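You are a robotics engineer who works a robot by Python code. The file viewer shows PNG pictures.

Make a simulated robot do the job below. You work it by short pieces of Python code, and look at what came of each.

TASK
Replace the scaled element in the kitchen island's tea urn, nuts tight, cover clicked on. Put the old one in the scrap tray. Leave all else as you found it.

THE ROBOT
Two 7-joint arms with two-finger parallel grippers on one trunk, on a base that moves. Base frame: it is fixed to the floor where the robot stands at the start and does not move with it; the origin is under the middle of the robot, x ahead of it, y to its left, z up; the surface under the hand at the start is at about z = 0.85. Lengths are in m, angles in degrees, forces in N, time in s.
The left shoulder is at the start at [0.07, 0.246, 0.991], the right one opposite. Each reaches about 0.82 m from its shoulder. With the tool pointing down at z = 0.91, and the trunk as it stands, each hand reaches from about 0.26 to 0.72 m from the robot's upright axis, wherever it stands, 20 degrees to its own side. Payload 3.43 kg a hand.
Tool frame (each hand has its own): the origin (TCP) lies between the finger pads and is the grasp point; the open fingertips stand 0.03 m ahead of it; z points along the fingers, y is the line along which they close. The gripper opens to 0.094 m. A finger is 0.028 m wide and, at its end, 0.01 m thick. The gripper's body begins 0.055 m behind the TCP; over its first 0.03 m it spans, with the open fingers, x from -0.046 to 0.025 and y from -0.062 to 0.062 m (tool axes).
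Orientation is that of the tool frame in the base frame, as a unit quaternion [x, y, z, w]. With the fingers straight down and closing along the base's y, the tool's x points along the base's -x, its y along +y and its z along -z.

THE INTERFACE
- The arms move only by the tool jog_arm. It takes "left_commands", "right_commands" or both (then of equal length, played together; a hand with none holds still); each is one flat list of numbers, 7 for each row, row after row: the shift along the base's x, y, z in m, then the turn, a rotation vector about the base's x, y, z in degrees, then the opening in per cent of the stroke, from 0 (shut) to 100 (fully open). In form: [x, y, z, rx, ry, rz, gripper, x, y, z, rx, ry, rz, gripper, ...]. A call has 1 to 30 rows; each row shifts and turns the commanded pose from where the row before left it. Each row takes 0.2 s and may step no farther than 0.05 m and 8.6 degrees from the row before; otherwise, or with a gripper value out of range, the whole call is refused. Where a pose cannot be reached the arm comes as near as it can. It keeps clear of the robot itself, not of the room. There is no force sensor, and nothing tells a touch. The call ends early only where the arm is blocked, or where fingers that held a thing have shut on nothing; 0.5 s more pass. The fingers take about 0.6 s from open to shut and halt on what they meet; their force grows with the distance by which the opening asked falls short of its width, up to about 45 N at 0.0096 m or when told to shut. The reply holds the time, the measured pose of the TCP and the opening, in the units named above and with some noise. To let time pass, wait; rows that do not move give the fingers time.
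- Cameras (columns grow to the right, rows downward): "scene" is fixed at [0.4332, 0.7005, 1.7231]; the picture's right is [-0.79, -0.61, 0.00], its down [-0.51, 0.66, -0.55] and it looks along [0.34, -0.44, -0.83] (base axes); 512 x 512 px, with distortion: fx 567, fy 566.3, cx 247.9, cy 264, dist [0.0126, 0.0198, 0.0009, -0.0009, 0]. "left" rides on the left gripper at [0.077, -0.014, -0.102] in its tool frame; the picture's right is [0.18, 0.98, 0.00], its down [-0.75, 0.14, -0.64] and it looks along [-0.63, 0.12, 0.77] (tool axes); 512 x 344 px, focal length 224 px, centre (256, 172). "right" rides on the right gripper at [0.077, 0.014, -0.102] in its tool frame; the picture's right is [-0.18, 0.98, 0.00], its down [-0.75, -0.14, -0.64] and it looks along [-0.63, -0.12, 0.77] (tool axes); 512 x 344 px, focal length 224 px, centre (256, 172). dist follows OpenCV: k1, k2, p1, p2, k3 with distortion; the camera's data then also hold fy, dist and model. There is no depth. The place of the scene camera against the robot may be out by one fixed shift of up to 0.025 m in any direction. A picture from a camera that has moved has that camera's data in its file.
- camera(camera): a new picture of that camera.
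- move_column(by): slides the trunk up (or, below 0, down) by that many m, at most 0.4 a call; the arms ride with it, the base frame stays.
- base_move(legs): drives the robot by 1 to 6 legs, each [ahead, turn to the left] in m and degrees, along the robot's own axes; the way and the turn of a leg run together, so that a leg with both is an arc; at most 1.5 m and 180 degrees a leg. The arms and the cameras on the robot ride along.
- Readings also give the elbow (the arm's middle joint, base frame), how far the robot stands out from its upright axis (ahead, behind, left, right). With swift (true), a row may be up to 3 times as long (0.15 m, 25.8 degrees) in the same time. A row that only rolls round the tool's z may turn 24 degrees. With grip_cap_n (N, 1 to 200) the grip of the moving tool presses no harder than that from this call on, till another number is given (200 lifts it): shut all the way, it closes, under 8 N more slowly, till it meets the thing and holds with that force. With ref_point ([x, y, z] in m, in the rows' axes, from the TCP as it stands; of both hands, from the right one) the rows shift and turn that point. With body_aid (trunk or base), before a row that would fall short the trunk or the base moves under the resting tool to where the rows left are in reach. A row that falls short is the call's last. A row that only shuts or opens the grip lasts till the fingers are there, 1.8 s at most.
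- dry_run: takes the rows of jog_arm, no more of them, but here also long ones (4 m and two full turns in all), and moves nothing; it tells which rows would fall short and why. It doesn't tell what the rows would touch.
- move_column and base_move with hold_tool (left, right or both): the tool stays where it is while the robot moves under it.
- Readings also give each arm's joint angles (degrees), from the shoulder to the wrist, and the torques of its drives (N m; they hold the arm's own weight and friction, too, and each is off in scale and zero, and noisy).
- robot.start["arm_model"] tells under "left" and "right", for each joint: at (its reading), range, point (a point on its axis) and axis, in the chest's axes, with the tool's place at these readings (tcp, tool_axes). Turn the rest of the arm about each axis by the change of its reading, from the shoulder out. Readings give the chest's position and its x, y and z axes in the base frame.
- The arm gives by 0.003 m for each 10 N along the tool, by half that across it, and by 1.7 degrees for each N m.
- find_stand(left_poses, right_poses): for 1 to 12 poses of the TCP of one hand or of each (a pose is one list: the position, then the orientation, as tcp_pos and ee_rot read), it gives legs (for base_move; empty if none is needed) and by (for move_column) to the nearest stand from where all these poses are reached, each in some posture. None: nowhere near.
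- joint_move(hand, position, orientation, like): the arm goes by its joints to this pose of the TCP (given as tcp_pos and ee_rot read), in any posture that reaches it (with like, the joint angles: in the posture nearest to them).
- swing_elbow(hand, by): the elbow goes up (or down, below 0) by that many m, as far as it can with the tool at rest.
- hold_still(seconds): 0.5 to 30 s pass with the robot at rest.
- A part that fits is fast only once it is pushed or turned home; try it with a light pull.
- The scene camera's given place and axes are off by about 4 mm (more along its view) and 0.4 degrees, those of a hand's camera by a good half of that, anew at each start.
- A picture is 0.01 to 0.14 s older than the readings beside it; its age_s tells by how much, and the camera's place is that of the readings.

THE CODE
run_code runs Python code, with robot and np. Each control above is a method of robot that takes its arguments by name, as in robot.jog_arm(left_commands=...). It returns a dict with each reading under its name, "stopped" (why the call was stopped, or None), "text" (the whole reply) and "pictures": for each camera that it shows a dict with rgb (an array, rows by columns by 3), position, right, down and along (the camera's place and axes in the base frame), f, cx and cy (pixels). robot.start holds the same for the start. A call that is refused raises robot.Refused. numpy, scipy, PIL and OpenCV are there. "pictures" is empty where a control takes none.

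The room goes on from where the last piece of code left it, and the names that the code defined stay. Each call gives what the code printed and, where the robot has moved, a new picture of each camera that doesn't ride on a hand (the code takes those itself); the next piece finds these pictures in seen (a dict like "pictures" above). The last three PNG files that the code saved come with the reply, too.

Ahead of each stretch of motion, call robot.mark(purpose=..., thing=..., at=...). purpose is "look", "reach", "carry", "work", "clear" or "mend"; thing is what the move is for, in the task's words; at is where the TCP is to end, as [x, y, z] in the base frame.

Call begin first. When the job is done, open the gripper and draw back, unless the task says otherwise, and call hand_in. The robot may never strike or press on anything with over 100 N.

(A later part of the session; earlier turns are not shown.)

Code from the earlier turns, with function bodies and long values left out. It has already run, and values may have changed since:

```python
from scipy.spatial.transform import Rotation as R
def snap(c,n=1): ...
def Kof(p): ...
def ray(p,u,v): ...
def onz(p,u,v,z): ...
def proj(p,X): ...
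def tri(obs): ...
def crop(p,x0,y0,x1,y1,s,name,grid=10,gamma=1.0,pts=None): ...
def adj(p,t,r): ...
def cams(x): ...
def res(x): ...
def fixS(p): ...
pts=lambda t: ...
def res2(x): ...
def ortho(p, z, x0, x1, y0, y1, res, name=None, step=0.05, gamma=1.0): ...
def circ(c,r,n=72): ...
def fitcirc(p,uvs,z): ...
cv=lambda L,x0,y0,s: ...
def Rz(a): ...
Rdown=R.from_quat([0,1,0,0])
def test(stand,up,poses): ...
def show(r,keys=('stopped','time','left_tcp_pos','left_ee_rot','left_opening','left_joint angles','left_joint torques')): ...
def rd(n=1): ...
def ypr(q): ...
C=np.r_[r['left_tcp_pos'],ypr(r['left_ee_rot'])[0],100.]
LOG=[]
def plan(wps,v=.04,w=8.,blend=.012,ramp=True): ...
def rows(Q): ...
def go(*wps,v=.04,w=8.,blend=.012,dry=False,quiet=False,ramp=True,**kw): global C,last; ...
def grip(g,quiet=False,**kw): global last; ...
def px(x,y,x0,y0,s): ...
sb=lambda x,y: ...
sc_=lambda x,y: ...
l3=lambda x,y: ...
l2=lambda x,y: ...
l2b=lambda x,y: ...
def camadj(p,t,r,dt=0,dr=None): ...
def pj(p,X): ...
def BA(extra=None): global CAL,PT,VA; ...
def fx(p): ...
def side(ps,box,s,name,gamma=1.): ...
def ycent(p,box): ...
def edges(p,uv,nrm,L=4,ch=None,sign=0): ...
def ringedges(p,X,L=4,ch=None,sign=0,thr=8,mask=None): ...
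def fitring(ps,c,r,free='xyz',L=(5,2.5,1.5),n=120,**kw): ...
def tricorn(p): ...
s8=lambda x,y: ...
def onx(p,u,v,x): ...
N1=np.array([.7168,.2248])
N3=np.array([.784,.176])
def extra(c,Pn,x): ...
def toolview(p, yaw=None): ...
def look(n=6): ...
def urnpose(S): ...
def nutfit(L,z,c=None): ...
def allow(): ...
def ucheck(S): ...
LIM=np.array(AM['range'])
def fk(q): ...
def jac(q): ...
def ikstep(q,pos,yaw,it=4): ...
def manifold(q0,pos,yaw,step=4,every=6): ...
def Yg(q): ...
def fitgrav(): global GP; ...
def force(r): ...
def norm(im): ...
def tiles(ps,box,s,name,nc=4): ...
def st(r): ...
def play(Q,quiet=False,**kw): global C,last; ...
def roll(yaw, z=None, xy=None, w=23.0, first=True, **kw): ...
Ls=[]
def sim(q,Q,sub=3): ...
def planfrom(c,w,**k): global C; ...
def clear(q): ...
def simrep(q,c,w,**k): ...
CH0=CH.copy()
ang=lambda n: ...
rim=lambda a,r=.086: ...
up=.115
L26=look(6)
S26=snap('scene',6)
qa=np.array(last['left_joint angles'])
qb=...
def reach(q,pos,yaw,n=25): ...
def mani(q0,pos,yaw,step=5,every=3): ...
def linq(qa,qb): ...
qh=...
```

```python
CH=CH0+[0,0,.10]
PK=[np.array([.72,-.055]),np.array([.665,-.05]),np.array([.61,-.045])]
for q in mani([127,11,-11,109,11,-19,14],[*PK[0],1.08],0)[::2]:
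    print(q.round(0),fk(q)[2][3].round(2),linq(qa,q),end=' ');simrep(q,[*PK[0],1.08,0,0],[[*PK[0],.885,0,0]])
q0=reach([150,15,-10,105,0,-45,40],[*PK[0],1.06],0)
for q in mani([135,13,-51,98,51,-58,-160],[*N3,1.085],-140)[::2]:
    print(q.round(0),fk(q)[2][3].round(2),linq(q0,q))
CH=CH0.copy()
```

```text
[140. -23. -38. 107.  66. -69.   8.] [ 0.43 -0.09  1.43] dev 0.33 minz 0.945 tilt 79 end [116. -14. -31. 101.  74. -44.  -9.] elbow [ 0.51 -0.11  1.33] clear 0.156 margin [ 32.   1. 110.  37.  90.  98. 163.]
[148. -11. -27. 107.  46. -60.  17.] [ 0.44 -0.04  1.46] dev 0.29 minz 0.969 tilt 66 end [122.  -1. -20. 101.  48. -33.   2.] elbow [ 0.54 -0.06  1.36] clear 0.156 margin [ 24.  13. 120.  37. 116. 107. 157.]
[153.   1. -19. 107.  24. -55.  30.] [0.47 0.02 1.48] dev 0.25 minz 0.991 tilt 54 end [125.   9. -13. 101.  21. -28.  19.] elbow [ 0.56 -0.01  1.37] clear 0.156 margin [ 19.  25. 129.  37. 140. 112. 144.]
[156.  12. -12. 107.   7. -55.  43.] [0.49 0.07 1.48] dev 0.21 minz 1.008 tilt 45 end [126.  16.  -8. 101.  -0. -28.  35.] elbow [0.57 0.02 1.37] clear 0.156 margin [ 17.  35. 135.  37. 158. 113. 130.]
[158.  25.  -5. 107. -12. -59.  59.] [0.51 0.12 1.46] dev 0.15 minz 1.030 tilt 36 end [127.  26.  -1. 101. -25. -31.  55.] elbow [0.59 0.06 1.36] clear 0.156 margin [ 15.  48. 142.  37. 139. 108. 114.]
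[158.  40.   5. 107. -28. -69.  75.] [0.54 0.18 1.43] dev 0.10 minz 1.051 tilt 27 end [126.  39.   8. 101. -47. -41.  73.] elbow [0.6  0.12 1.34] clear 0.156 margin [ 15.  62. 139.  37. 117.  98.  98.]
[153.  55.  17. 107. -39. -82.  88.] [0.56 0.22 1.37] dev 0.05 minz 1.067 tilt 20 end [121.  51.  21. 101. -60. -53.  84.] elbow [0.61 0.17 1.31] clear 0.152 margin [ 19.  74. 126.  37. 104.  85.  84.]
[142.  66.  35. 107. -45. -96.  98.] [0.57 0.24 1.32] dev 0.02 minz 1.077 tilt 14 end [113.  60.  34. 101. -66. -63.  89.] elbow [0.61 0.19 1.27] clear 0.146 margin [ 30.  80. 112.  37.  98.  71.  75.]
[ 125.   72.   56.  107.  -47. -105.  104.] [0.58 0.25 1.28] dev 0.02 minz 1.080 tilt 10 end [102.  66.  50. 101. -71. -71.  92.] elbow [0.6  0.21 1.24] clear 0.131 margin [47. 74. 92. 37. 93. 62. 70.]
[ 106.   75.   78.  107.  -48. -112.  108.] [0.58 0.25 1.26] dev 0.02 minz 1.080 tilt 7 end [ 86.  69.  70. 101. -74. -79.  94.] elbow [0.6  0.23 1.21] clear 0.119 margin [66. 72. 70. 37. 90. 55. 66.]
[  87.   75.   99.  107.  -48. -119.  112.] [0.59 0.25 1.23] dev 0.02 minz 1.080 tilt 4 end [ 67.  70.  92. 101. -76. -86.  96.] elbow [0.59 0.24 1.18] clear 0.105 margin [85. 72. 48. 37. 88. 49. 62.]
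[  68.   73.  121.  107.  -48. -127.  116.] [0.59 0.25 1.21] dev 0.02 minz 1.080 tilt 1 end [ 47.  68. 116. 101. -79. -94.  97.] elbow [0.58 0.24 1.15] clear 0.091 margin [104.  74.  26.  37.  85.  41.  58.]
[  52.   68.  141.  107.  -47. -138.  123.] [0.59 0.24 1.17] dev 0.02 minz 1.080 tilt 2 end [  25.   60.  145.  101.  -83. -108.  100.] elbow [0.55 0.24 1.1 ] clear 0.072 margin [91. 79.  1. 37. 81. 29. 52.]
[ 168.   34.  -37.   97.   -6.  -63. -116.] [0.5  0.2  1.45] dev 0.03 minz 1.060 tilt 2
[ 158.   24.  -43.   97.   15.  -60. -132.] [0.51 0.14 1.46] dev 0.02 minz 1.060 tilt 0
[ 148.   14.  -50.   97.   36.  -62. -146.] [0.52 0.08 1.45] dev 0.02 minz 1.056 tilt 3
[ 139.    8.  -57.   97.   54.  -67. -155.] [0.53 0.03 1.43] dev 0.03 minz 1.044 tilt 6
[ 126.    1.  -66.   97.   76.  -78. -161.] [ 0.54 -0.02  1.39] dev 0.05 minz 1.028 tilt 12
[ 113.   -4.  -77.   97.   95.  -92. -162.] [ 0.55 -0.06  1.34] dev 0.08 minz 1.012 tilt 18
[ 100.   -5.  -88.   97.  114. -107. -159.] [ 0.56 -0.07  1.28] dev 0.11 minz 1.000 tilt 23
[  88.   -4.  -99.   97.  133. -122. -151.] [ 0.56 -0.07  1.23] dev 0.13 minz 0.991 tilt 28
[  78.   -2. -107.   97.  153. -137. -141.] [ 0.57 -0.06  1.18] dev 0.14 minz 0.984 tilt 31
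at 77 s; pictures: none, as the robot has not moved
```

```python
robot.mark(purpose='carry',thing='first nut',at=[*PK[0],.886])
r=robot.move_column(by=.10);last=r;C[2]+=.10;CH=CH0+[0,0,.10];st(r);print(r['chest position'])
go([*PK[0],1.06,30,0])
print(last['left_elbow'])
r=robot.swing_elbow(hand='left',by=.27);last=r;st(r);print(r['text'])
```

```text
t 78.7  cmd [ 0.7078  0.141   1.17   72.      0.    ] dpos [ 1.  -0.6 -0.2] dfk [-0.7  0.2  2.2] dyaw -0.4 tilt [0.2 0.1] open 0.0228 
    q [62.8, 109.4, 132.9, 112.4, -29.2, -128.1, 164.4] t7 -0.03 F [-0.9  0.9  0.8 -0.1  0.1  0. ] None
[0.1258, -0.0436, 1.2309]
t 80.7  cmd [ 0.72  -0.055  1.06  30.     0.   ] dpos [ 2.9 -1.1 -2.2] dfk [ 1.  -0.6  2.3] dyaw 0.1 tilt [-0.1 -0.1] open 0.0228 
    q [67.5, 73.2, 118.8, 107.2, -51.9, -122.3, 143.3] t7 -0.07 F [-0.3  1.7 -1.3 -0.4 -0.1 -0. ] [320.0, -30.0]
[0.5869, 0.2479, 1.1991]
t 83.7  cmd [ 0.72  -0.055  1.06  30.     0.   ] dpos [ 3.3 -0.2 -0.4] dfk [ 2.  -0.3  2.3] dyaw 0.1 tilt [-0.1 -0.1] open 0.0228 
    q [155.1, 41.8, 5.7, 107.0, -31.6, -67.0, 105.8] t7 -0.04 F [-0.  -0.7 -0.2  0.1  0.1 -0. ] None
time: 83.7
left_tcp_pos: [0.7233, -0.0552, 1.0596]
left_ee_rot: [-0.26, 0.966, -0.001, 0.001]
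left_opening: 0.0228
left_joint angles: [155.1, 41.8, 5.7, 107.0, -31.6, -67.0, 105.8]
left_joint torques: [8.48, -7.68, 5.15, -2.76, -0.06, 0.04, -0.04]
left_elbow: [0.5472, 0.176, 1.4134]
left hand out of reach, approached as far as the arm can: row 1
right_tcp_pos: [0.467, -0.5136, 1.4049]
right_ee_rot: [0.334, 0.943, 0.0, 0.0]
right_opening: 0.0938
right_joint angles: [141.1, -4.0, 19.1, 28.5, 51.1, -148.6, 74.3]
right_joint torques: [16.39, 2.19, -0.22, -6.98, -0.07, -0.05, -0.17]
right_elbow: [0.2009, -0.3845, 1.4393]
trunk travel left (down, up): [-0.811, 0.029]
robot x, y, heading: [0.1264, -0.0428, -39.1]
stands out: [0.617, 0.272, 0.512, 0.309]
chest position: [0.1261, -0.043, 1.2294]
chest axes: [[0.7775, -0.6288, -0.0002], [0.6288, 0.7775, -0.0004], [0.0004, 0.0002, 1.0]]
at 84 s; pictures: scene
```

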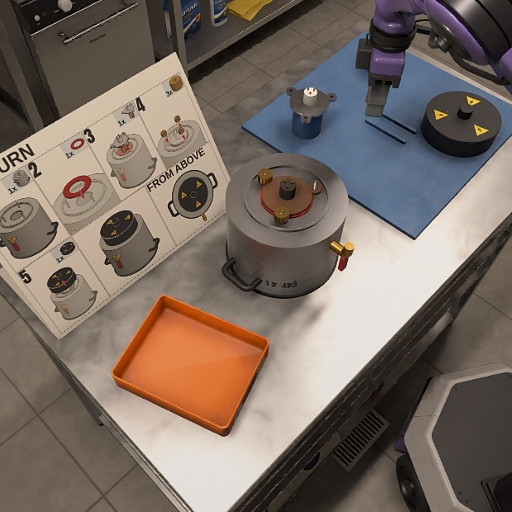

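```python
C[0]+=.0015
simrep(last['left_joint angles'],C,[[*PK[0],.895,-5,0]])
go([*PK[0],.897,-5,0])
La_=look(4)
go([*PK[0],.8860,-5,0],v=.005)
L27=look(4);S27=snap('scene',8)
side([L26,La_,L27],(200,90,310,180),5,'a.png',.7)
crop(S27,330,120,420,210,9,'b.png',10,.7)
```

```text
end [125.  47.  16. 101. -55. -50.  75.] elbow [0.6  0.15 1.33] clear 0.161 margin [ 17.  66. 131.  37. 109.  99.  69.]
t 85.4  cmd [ 0.72  -0.055  0.897 -5.     0.   ] dpos [-3.3  0.9  2.7] dfk [-4.   2.   3.2] dyaw 0.2 tilt [ 0.  -0.1] open 0.0228 
    q [126.7, 47.3, 14.6, 102.7, -55.4, -49.4, 76.0] t7 -0.06 F [-0.  -1.  -0.8  0.2  0.2 -0. ] [260.0, -180.0]
t 86.6  cmd [ 0.72  -0.055  0.886 -5.     0.   ] dpos [-2.4 -0.7  5.6] dfk [-1.6  0.4  5.8] dyaw -0.0 tilt [-0.2  0.1] open 0.0228 
    q [124.7, 46.4, 15.1, 101.4, -55.6, -48.2, 75.6] t7 -0.06 F [-1.  -2.  -6.6  0.1  0.5 -0. ] [260.0, -180.0]
at 87 s; pictures: scene, a.png, b.png
```

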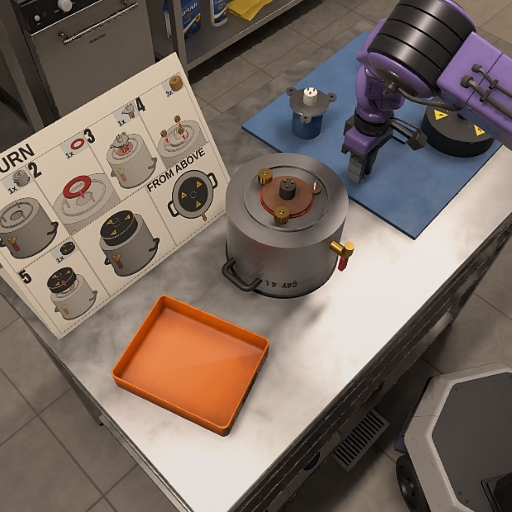

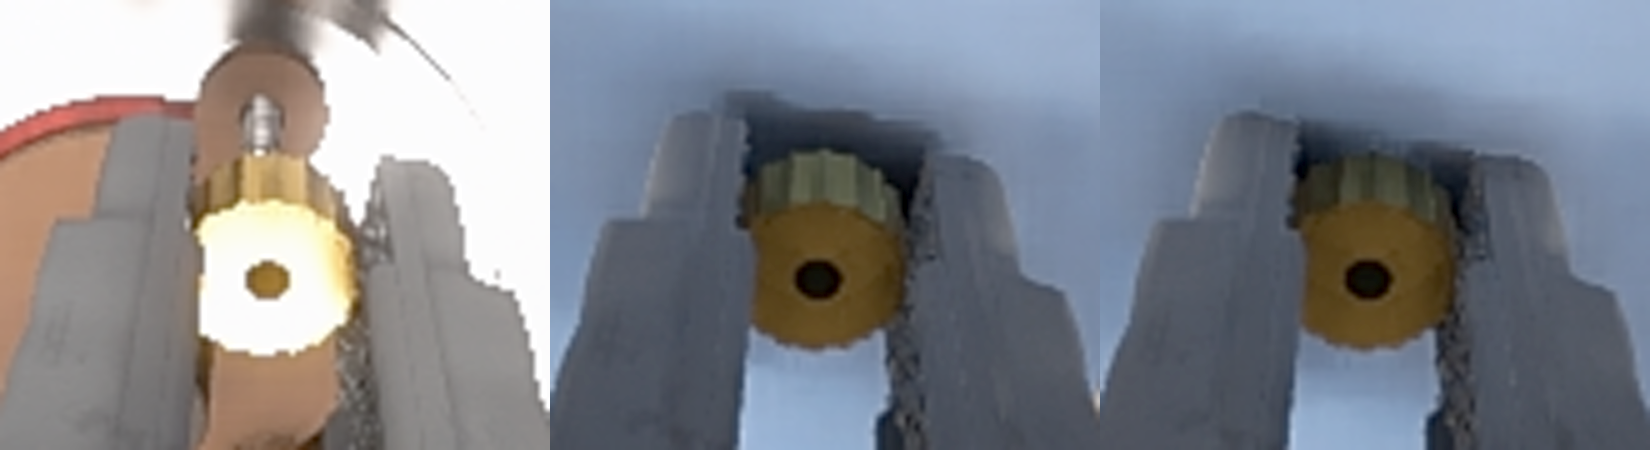

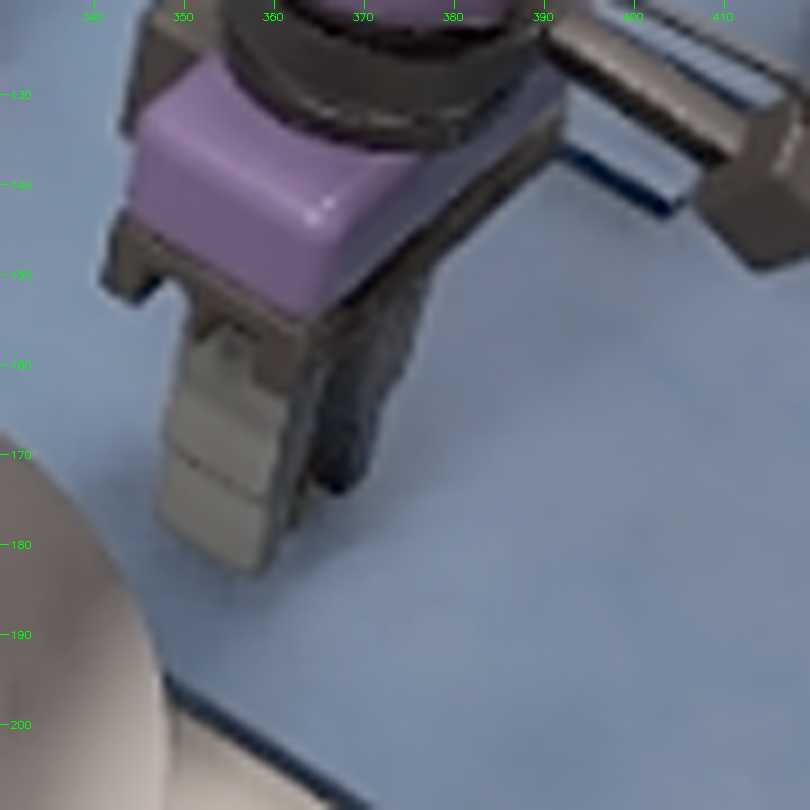

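```python
def jm(pos,yaw,like):
    global C,last
    r=robot.joint_move(hand='left',position=[float(x) for x in pos],orientation=[float(x) for x in (Rz(yaw)*Rdown).as_quat()],like=[float(x) for x in like])
    C=np.r_[pos,yaw,C[4]].astype(float);last=r;LOG.append((C.copy(),{k:v for k,v in r.items() if k!='pictures'}));st(r)
    if r['stopped']: raise RuntimeError(r['text'])
    return r
Sx=fx(S27)
N1=fitring([Sx],np.r_[N1,1.0205],.0117,'xy',L=(3,2,1.5))[0][:2];N3=fitring([Sx],np.r_[N3,1.0205],.0117,'xy',L=(3,2,1.5))[0][:2];print(N1,N3)
robot.mark(purpose='clear',thing='first nut',at=[*PK[0],1.08])
grip(36);LP1=look(3)
go([*PK[0],.92,-8,36],[.73,-.04,1.085,-45,36])
robot.mark(purpose='reach',thing='second nut',at=[*N3,1.039])
qb=reach([139,8,-57,97,54,-67,-155],[*N3,1.085],-142);print(qb.round(0),linq(np.array(last['left_joint angles']),qb))
jm([*N3,1.085],-142,qb)
L28=look(4);S28=snap('scene',6);print(nutfit(L28,1.020))
p=toolview(L28);crop(p,150,20,380,200,5,'a.png',20,.8,pj(p,circ(np.r_[C[:2],1.02],.012,36)))
crop(S28,330,140,400,210,9,'b.png',10,.7)
```

```text
[0.7169 0.2234] [0.7844 0.1748]
t 87.2  cmd [ 0.72  -0.055  0.886 -5.    36.   ] dpos [-2.7  0.4  4.1] dfk [-3.3  0.2  5.5] dyaw -0.2 tilt [-0.2 -0. ] open 0.0335 
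    q [124.8, 46.4, 15.0, 101.7, -55.7, -48.0, 75.7] t7 -0.09 F [-0.7  0.1 -6.2 -0.1  0.1 -0. ] [260.0, -180.0]
t 89.1  cmd [  0.73   -0.04    1.085 -45.     36.   ] dpos [-0.5 -3.4  1.9] dfk [-1.8 -2.5  4.7] dyaw -0.2 tilt [ 0.  -0.1] open 0.0339 
    q [155.6, 57.4, 16.7, 106.1, -38.7, -85.7, 42.4] t7 -0.08 F [-0.2 -0.8  0.3  0.2  0.2 -0. ] [230.0, -200.0]
[ 139.    8.  -56.   97.   54.  -67. -156.] dev 0.11 minz 1.002 tilt 28
t 93.1  cmd [   0.7844    0.1748    1.085  -142.       36.    ] dpos [-0.3  0.6 -0.1] dfk [-0.8  1.2  2.2] dyaw 0.1 tilt [0.1 0.1] open 0.0339 
    q [140.9, 8.8, -55.1, 97.2, 50.5, -66.5, -154.9] t7 -0.02 F [0.3 0.  0.5 0.1 0.1 0. ] None
((array([0.785 , 0.1758, 1.02  , 0.0117]), 120, 0.2), (array([0.7847, 0.1752, 1.02  , 0.0034]), 103, 0.12))
at 93 s; pictures: scene, a.png, b.png
```

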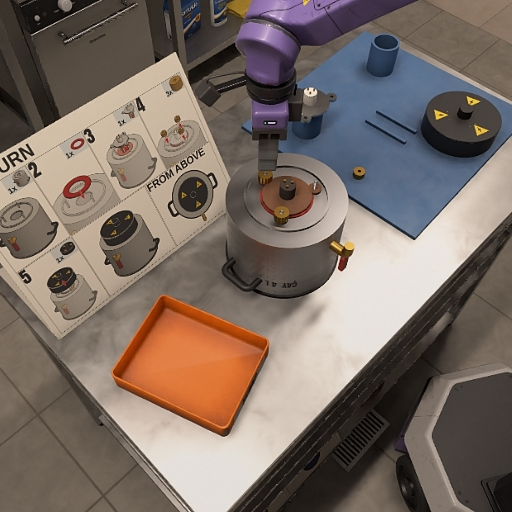

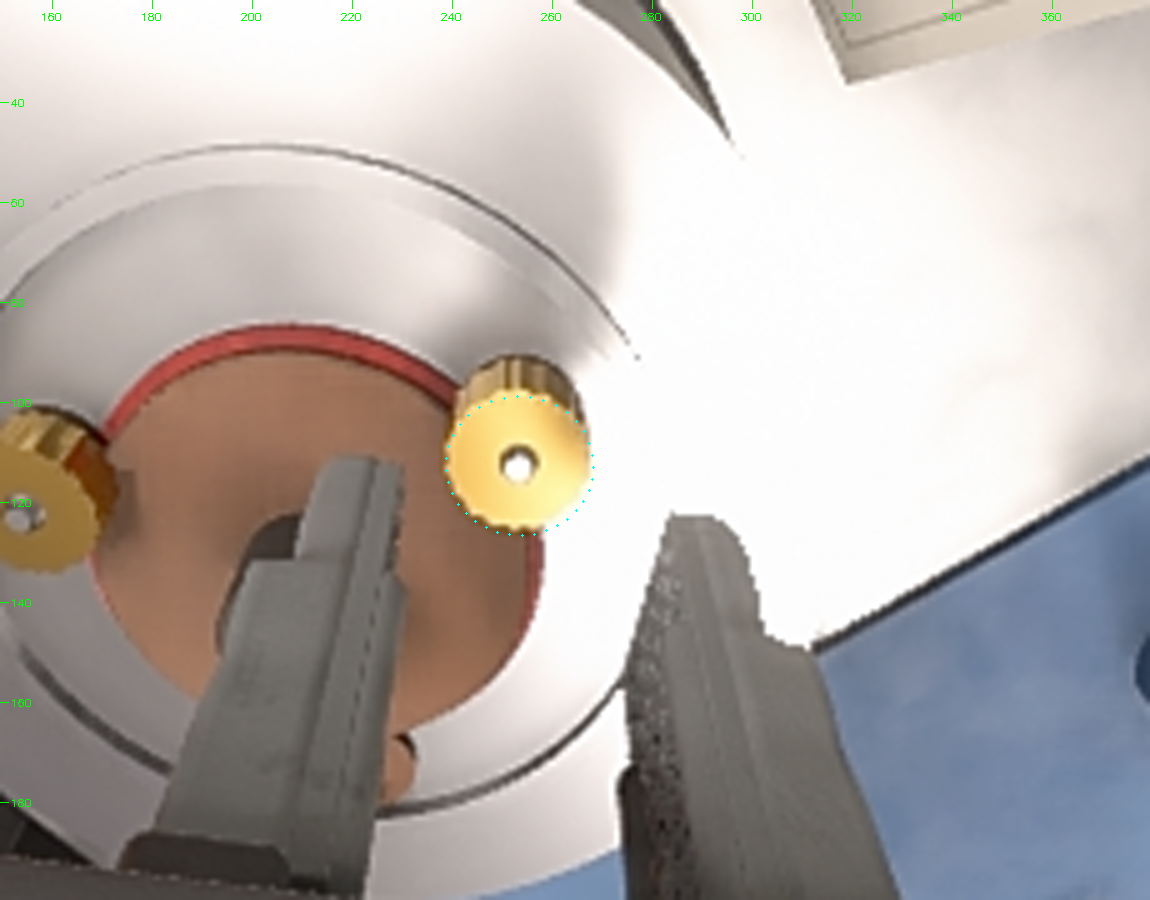

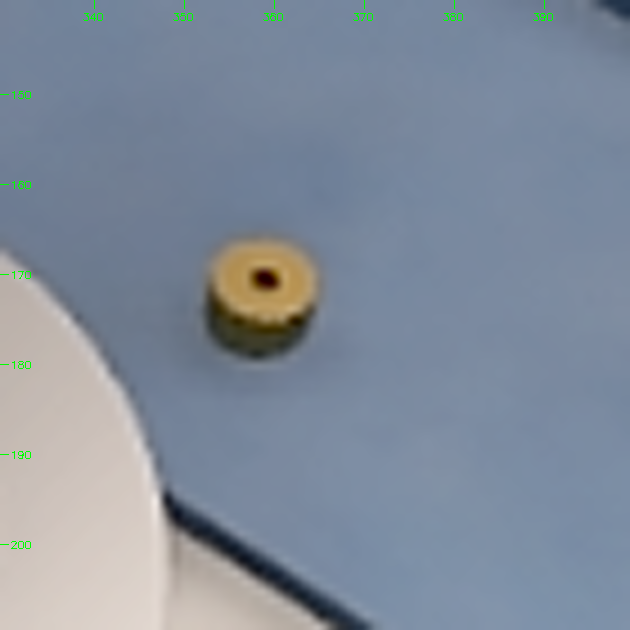

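```python
def yaw_for(q7):
    q=np.array(last['left_joint angles'],float);p0=fk(q)[0];y=C[3];sg=np.sign(q7-q[6]);q=ikstep(q,p0,y)
    while (q7-q[6])*sg>0 and abs(y-C[3])<400:
        y+=2*sg;q=ikstep(q,p0,y,1)
    return y-sg
def stud_off(L,ztop):
    a,b=nutfit(L,ztop);return (a[0][:2]-L['C'][:2]),(b[0][:2]-L['C'][:2]),a[1:],a[0][3]
robot.mark(purpose='reach',thing='second nut',at=[*N3,1.0395])
go([*N3,1.06,-148,36],[*N3,1.0395,-152,33],v=.02)
L29=look(4);print(stud_off(L29,1.020))
p=toolview(L29);crop(p,190,80,320,190,7,'a.png',10,.8,pj(p,circ(np.r_[C[:2],1.02],.012,36)))
print(yaw_for(168))
```

```text
t 94.5  cmd [   0.7844    0.1748    1.0395 -152.       33.    ] dpos [ 1.2 -1.6  0.8] dfk [1.2 0.6 1.8] dyaw -0.1 tilt [-0.5 -0. ] open 0.0306 
    q [140.9, 15.1, -49.3, 97.7, 42.8, -56.6, -164.9] t7 0.01 F [-0.2  0.   0.5  0.1 -0.1  0. ] [50.0, -350.0]
(array([-0.0015,  0.0012]), array([-0.0012,  0.001 ]), (73, 0.26), np.float64(0.011202762598523552))
193.00000000000009
at 95 s; pictures: scene, a.png
```

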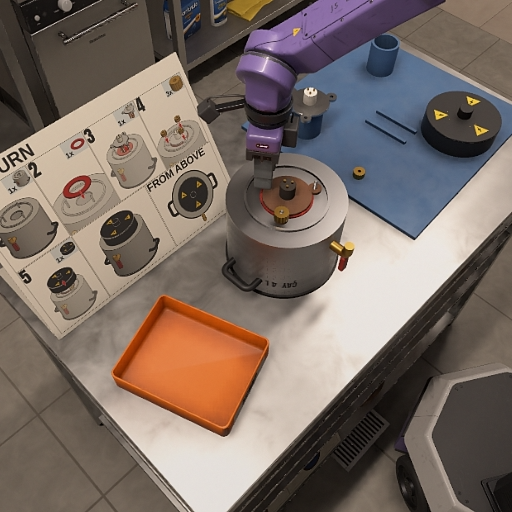

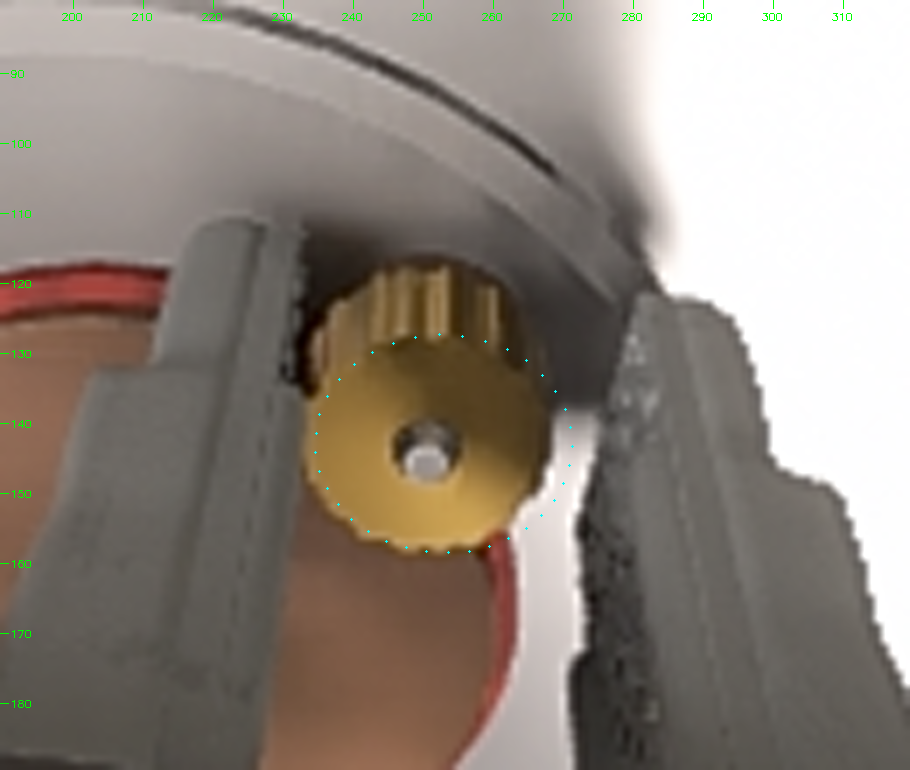

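```python
def close_at(xy=None,z=None,**kw):
    b=C.copy();b[4]=0
    if xy is not None:b[:2]=xy
    if z is not None:b[2]=z
    if np.abs(b-C)[:3].max()<.0003: return grip(0,**kw)
    a=b.copy();a[4]=C[4];return play([C,a,b],**kw)
def urn():
    u=urnpose(snap('scene',3));print('   urn',u[0][:2],u[1:]);return u[0][:2]
robot.mark(purpose='work',thing='second nut',at=[*N3,1.046])
u0=urn()
close_at(C[:2]+[-.0007,.0007])
zg=C[2]
roll(yaw_for(167),z=zg+.0007);u=urn()
Ls=[look(3)]
grip(33);roll(yaw_for(-167),z=zg+.001)
Ls.append(look(3));print(stud_off(Ls[-1],1.021));u=urn()
tiles(Ls,(215,95,291,170),7,'a.png',2)
```

```text
urn [0.7363 0.1801] (117, 0.14)
t 95.2  cmd [   0.7837    0.1755    1.0395 -152.        0.    ] dpos [ 2.1 -0.5  0.2] dfk [0.7 0.7 2. ] dyaw -0.1 tilt [-0.3  0.1] open 0.0226 
    q [141.9, 15.7, -48.8, 98.0, 40.7, -55.9, -164.0] t7 0.05 F [-1.3 -1.8 -0.7  0.1  0.1  0.1] [50.0, -350.0]
t 99.0  cmd [  0.7837   0.1755   1.0402 193.       0.    ] dpos [1.8 0.3 0.8] dfk [0.4 0.9 2.8] dyaw 0.1 tilt [-0.3  0. ] open 0.0226 
    q [118.6, 0.7, -66.6, 98.1, 84.1, -76.8, 167.0] t7 0.02 F [-3.7 -1.  -1.6  0.2  0.2  0. ] [360.0, 0.0]
   urn [0.7364 0.18  ] (115, 0.15)
t 99.9  cmd [  0.7837   0.1755   1.0402 193.      33.    ] dpos [-0.1  0.8 -0.6] dfk [-1.   1.9  1.4] dyaw 0.2 tilt [ 0.1 -0.2] open 0.0309 
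    q [118.7, 1.1, -66.4, 98.0, 83.8, -77.0, 167.3] t7 -0.04 F [ 0.5  0.4  0.5 -0.   0.1 -0. ] [360.0, 0.0]
t 103.6  cmd [   0.7837    0.1755    1.0405 -156.       33.    ] dpos [ 1.3  2.1 -0.8] dfk [0.3 1.4 2.3] dyaw 0.1 tilt [-0.1 -0.1] open 0.0309 
    q [144.2, 17.6, -47.5, 97.9, 35.9, -55.2, -165.0] t7 -0.06 F [-0.4 -1.   0.5  0.3 -0.1 -0. ] [40.0, -350.0]
(array([ 0.0005, -0.0016]), array([ 0.0008, -0.0018]), (63, 0.15), np.float64(0.011632319732286501))
   urn [0.7364 0.18  ] (118, 0.14)
at 104 s; pictures: scene, a.png
```

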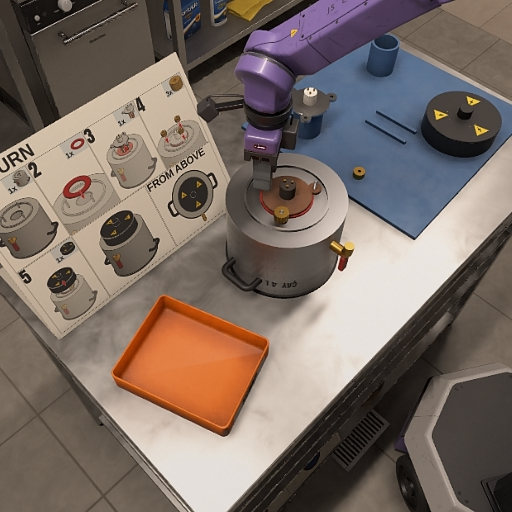

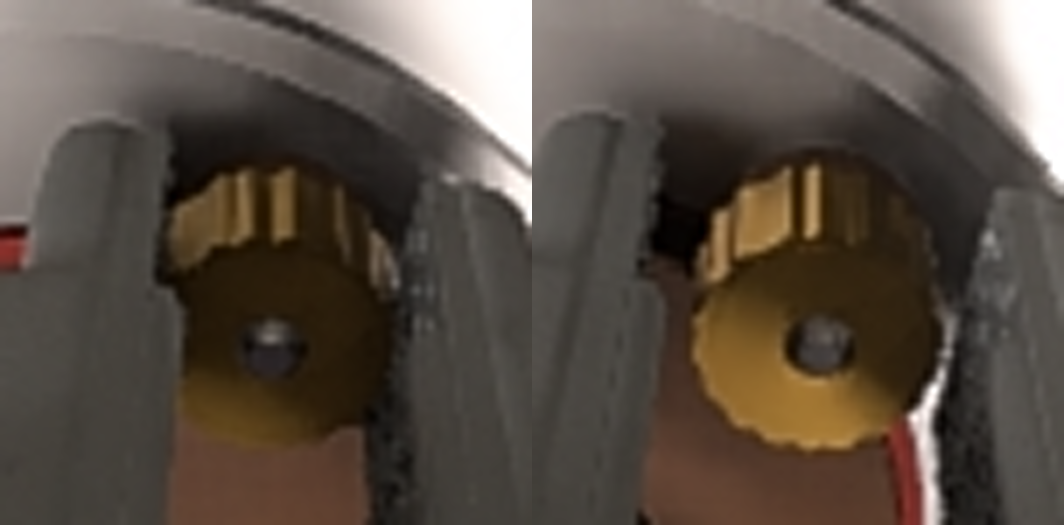

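```python
TOT=345;Ls=[]
for k in (1,2,3):
    r0=grip(0,quiet=True);z0=fk(r0['left_joint angles'])[0][2];y0=C[3]
    r=roll(yaw_for(167),z=zg+.001*k+(.0007 if k<3 else .0035),xy=N3);TOT+=C[3]-y0
    print(TOT,'rise',fk(r['left_joint angles'])[0][2]-z0);u=urn();Ls.append(look(3))
    if np.linalg.norm(u-u0)>.0015:break
    if k<3:
        grip(34,quiet=True);roll(yaw_for(-168),z=zg+.001*(k+1),quiet=True)
tiles(Ls,(215,95,291,170),7,'a.png',3)
```

```text
t 108.0  cmd [  0.7844   0.1748   1.0412 193.       0.    ] dpos [ 0.2 -0.2  0.5] dfk [0.1 1.7 2.8] dyaw -0.1 tilt [-0.2  0. ] open 0.0217 
    q [119.0, 0.8, -66.4, 98.0, 83.4, -76.5, 167.1] t7 0.01 F [-2.7 -2.6 -0.3  0.2  0.1  0. ] [360.0, 0.0]
694.0 rise 0.0012393768415073225
   urn [0.7364 0.1801] (116, 0.14)
t 117.4  cmd [  0.7844   0.1748   1.0422 193.       0.    ] dpos [-0.1 -0.   0.3] dfk [-0.6  1.6  1.1] dyaw 0.1 tilt [ 0.1 -0. ] open 0.0217 
    q [119.3, 1.2, -66.0, 97.7, 82.6, -76.6, 167.8] t7 0.01 F [ 0.8 -0.4  0.3 -0.2 -0.   0. ] [360.0, 0.0]
1049.0 rise 0.0002267928016479459
   urn [0.7365 0.1801] (112, 0.15)
t 126.6  cmd [  0.7844   0.1748   1.046  193.       0.    ] dpos [ 1.  -0.  -1.8] dfk [-1.4  0.8 -0.5] dyaw 0.4 tilt [0.2 0.1] open 0.0221 
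    q [119.7, 0.9, -66.0, 98.0, 82.2, -76.5, 168.2] t7 0.0 F [-1.3 -2.8  4.2 -0.1 -0.2  0. ] [360.0, 0.0]
1406.0 rise 0.000830512657413518
   urn [0.7365 0.18  ] (115, 0.14)
at 127 s; pictures: scene, a.png
```

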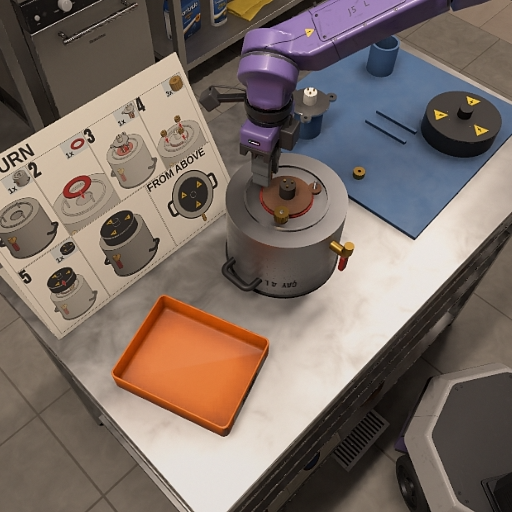

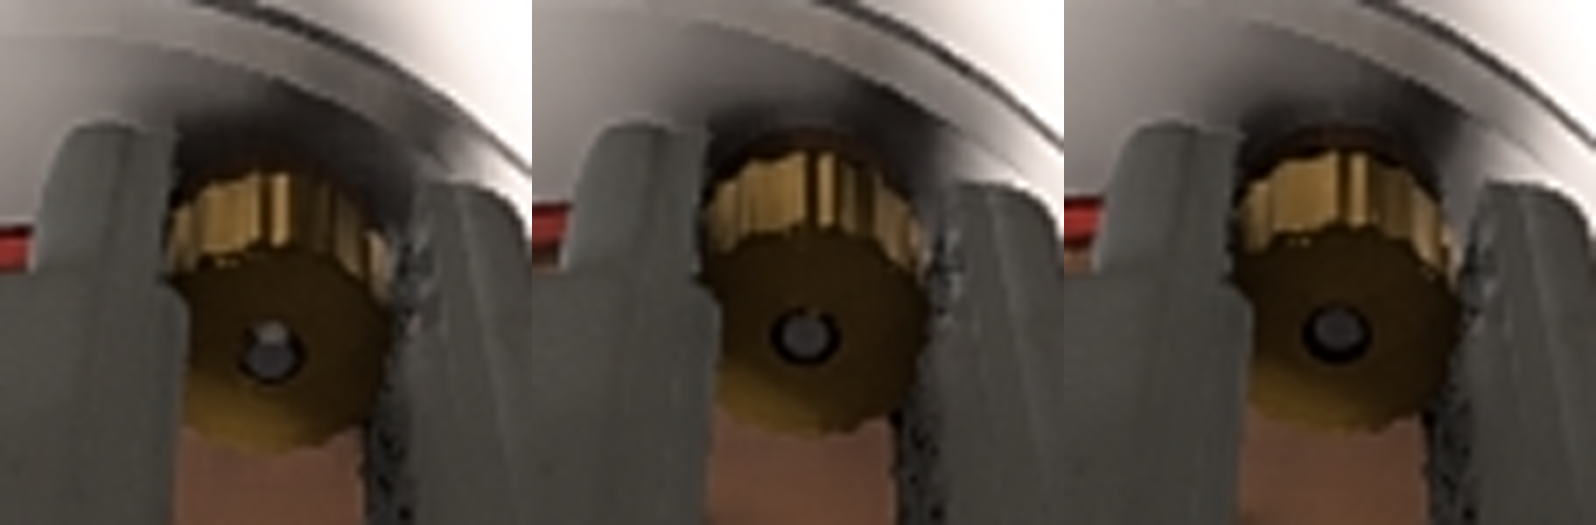

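```python
grip(34,quiet=True);roll(-10,z=zg+.004)
L30=look(3);print(stud_off(L30,1.0238))
r0=grip(0);z0=fk(r0['left_joint angles'])[0][2]
r=roll(140,z=zg+.008);dz=fk(r['left_joint angles'])[0][2]-z0;print('rise',dz);urn()
L31=look(3);Ls=[L30,L31]
if dz>.0028 and force(r)[2]<3:
    robot.mark(purpose='carry',thing='second nut',at=[*PK[1],.889])
    go([*C[:2],1.072,C[3],0],v=.009);Ls.append(look(4))
tiles(Ls,(205,75,301,170),5,'a.png',3)
```

```text
t 129.8  cmd [  0.7844   0.1748   1.0435 -10.      34.    ] dpos [-0.  -1.  -0.5] dfk [-0.2  0.2  2.1] dyaw 0.0 tilt [-0.1 -0.1] open 0.0319 
    q [130.5, 6.8, -57.5, 97.8, 64.3, -65.9, -31.5] t7 -0.08 F [-0.4 -0.4  0.9 -0.1 -0.1 -0. ] [190.0, -200.0]
(array([-0.0003,  0.0012]), array([0.0004, 0.0013]), (62, 0.21), np.float64(0.011861324066090924))
t 130.4  cmd [  0.7844   0.1748   1.0435 -10.       0.    ] dpos [-0.5 -0.1 -0.3] dfk [-0.4  1.1  2. ] dyaw 0.1 tilt [ 0. -0.] open 0.0227 
    q [130.4, 6.8, -57.6, 97.8, 64.3, -65.9, -31.5] t7 -0.01 F [ 0.5 -1.7  0.  -0.1  0.1  0. ] [190.0, -200.0]
t 132.6  cmd [  0.7844   0.1748   1.0475 140.       0.    ] dpos [-0.2  1.  -0.4] dfk [-0.8  1.   1.3] dyaw 0.0 tilt [-0.2 -0.1] open 0.0227 
    q [121.7, 1.5, -65.0, 98.2, 79.9, -74.9, 114.9] t7 -0.02 F [-2.1  0.3  0.4  0.1  0.   0. ] [340.0, -50.0]
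rise 0.003297781001267097
   urn [0.7365 0.1797] (105, 0.16)
t 134.0  cmd [  0.7844   0.1748   1.072  140.       0.    ] dpos [-0.  -0.2 -0.2] dfk [-1.4  0.6  0.6] dyaw -0.1 tilt [-0.1 -0. ] open 0.0227 
    q [124.2, 0.6, -66.4, 97.9, 77.9, -77.6, 117.1] t7 -0.04 F [-0.6 -0.1  1.6 -0.1 -0.2 -0. ] [340.0, -50.0]
at 134 s; pictures: scene, a.png
```

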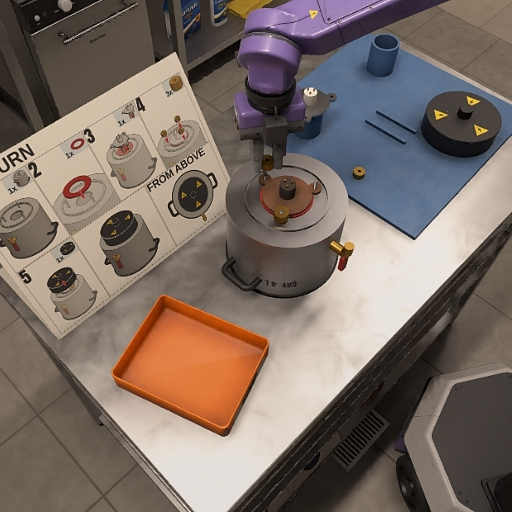

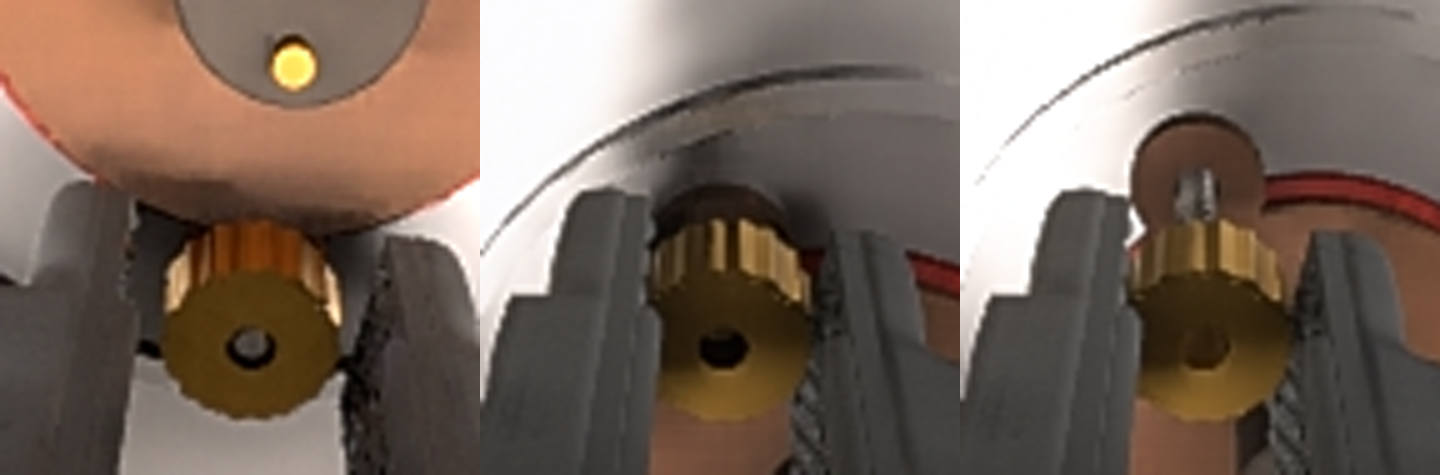

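```python
w=[[.775,.14,1.092,130,0],[PK[1][0]+.005,PK[1][1]+.01,1.06,80,0],[*PK[1],.94,48,0],[*PK[1],.899,40,0]]
simrep(last['left_joint angles'],C,w);go(*w,dry=True)
go(*w,blend=.02);print(last['left_elbow'])
go([*PK[1],.8895,40,0],v=.005)
L32=look(4);S32=snap('scene',6)
side([Ls[-1],L32],(200,90,310,180),5,'a.png',.7)
crop(S32,340,130,430,220,9,'b.png',10,.7)
```

```text
end [116. -30. -36. 114.  96. -53.  23.] elbow [ 0.44 -0.15  1.32] clear 0.168 margin [ 34. -13.  81.  24.  68.  85.  57.]
every row is in reach
t 138.1  cmd [ 0.665 -0.05   0.899 40.     0.   ] dpos [-1.6  0.2  1.8] dfk [-0.7  1.   3.7] dyaw 0.1 tilt [0.3 0. ] open 0.0227 
    q [131.4, 4.5, -12.5, 114.1, 26.2, -21.7, 53.0] t7 -0.03 F [ 0.5  0.5 -1.7  0.   0.  -0. ] [310.0, -140.0]
[0.5341, -0.0182, 1.4004]
t 139.1  cmd [ 0.665  -0.05    0.8895 40.      0.    ] dpos [-0.9 -0.8  2.6] dfk [-0.2  0.6  3.3] dyaw 0.2 tilt [0.1 0.1] open 0.0227 
    q [129.6, 4.9, -12.1, 113.2, 26.2, -20.4, 52.7] t7 -0.05 F [ 0.  -0.5 -5.3 -0.   0.2 -0. ] [310.0, -150.0]
at 139 s; pictures: scene, a.png, b.png
```

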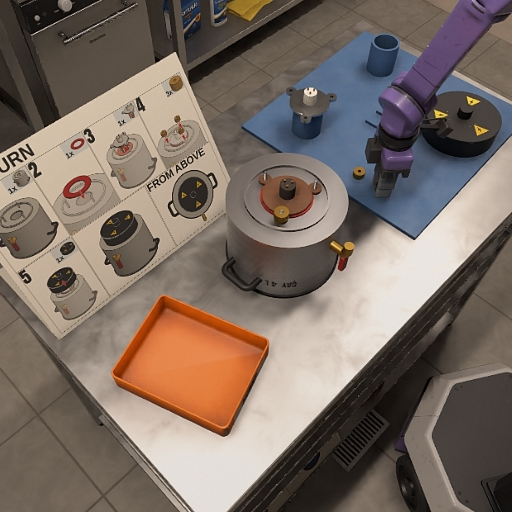

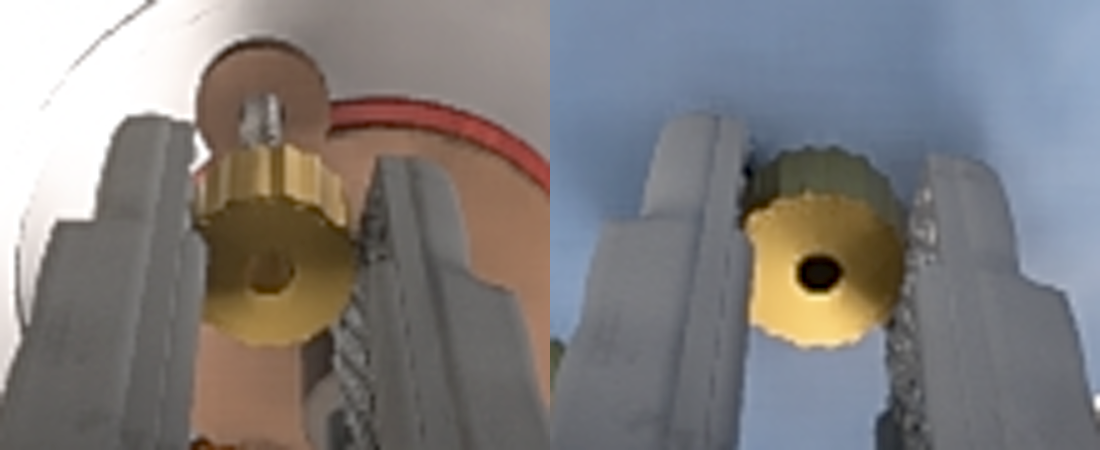

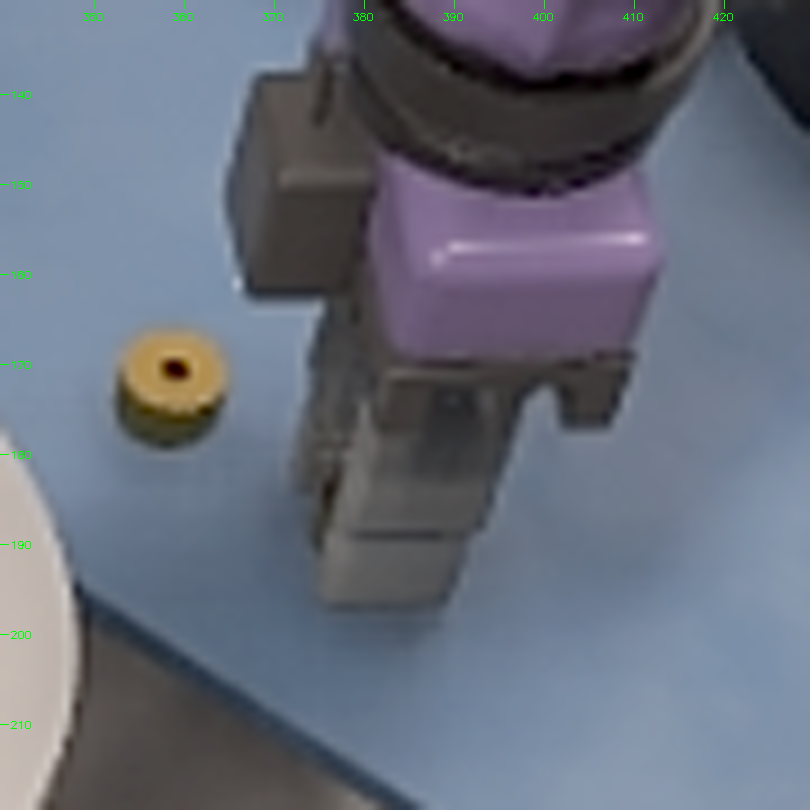

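```python
def linmin(qa,qb): return min(fk(np.array(qa)+(qb-np.array(qa))*t)[0][2] for t in np.linspace(0,1,11))
N1=fitring([fx(S32)],np.r_[N1,1.0205],.0117,'xy',L=(3,2,1.5))[0][:2];print(N1)
robot.mark(purpose='clear',thing='second nut',at=[.68,-.01,1.09])
grip(36);LP2=look(3)
go([*PK[1],.925,36,36],[.67,-.04,1.04,10,36],[.68,-.01,1.09,-5,36])
robot.mark(purpose='reach',thing='third nut',at=[*N1,1.0395])
qb=reach([140,8,-62,111,60,-62,-150],[*N1,1.085],-130);print(qb.round(0),linq(np.array(last['left_joint angles']),qb))
if linmin(last['left_joint angles'],qb)>1.05:
    jm([*N1,1.085],-130,qb)
    L33=look(4);print(stud_off(L33,1.020))
    p=toolview(L33);crop(p,150,20,380,200,5,'a.png',20,.8,pj(p,circ(np.r_[C[:2],1.02],.012,36)))
```

```text
[0.7172 0.2231]
t 139.7  cmd [ 0.665  -0.05    0.8895 40.     36.    ] dpos [-0.4 -0.3  1.5] dfk [-0.7  0.6  1.9] dyaw 0.1 tilt [0.  0.1] open 0.0337 
    q [129.4, 5.0, -12.0, 113.2, 26.1, -20.1, 52.6] t7 0.03 F [ 0.2 -0.5 -3.2  0.2  0.2  0. ] [310.0, -150.0]
t 141.8  cmd [ 0.68 -0.01  1.09 -5.   36.  ] dpos [ 1.  -3.7  1.4] dfk [-0.5 -1.4  2.7] dyaw 0.1 tilt [ 0. -0.] open 0.0337 
    q [165.5, 8.3, -18.5, 119.3, 9.3, -51.7, 30.7] t7 -0.06 F [ 0.5  0.6 -0.8 -0.1  0.  -0. ] [220.0, -130.0]
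[ 143.    5.  -64.  111.   56.  -63. -159.] dev 0.03 minz 1.063 tilt 7
t 145.7  cmd [   0.7172    0.2231    1.085  -130.       36.    ] dpos [-0.5  0.4 -0.5] dfk [-0.8  1.3  1.3] dyaw 0.2 tilt [0.3 0. ] open 0.0337 
    q [142.0, 4.4, -65.1, 111.0, 58.0, -64.5, -159.8] t7 0.01 F [-0.6 -0.3  2.1  0.1 -0.   0. ] None
(array([0.0035, 0.005 ]), array([0.0031, 0.0044]), (101, 0.26), np.float64(0.011821547076427786))
at 146 s; pictures: scene, a.png
```

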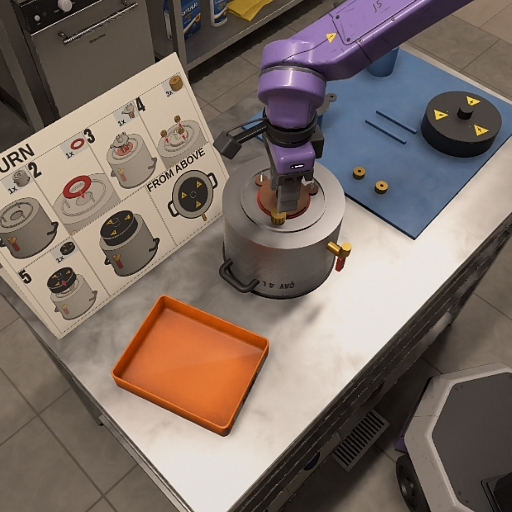

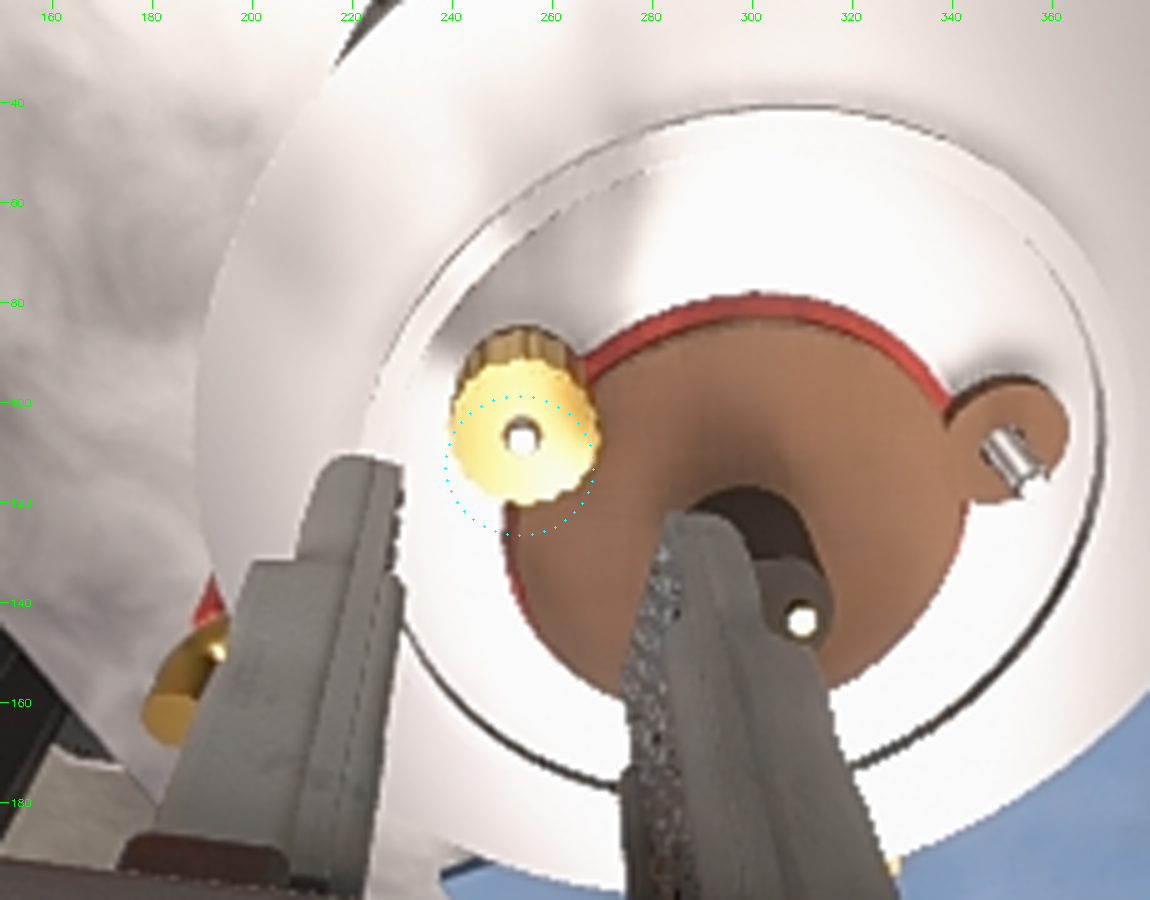

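```python
S33=snap('scene',10);Sx=fx(S33)
u=fitring([Sx],[.740,.185,1.0],.1,'xy',L=(4,2,1.5));print(u);U=u[0][:2]
print(fitring([Sx],[*U,1.0],.1,'xyz',L=(2,1.5)))
a=fitring([Sx],np.r_[N1+[.003,.005],1.0205],.0117,'xy',L=(3,2,1.5),ch=[.5,.5,-1]);print(a)
def urnpose(S): return fitring([fx(S)],[*U,1.0],.1,'xy',L=(4,2,1.5))
side([S32,S33],(210,140,360,305),5,'a.png',.7)
```

```text
(array([0.7397, 0.1848, 1.    , 0.1   ]), 107, 0.16)
(array([0.7398, 0.1846, 0.9996, 0.1   ]), 107, 0.16)
(array([0.7194, 0.228 , 1.0205, 0.0117]), 76, 0.13)
at 146 s; pictures: a.png
```

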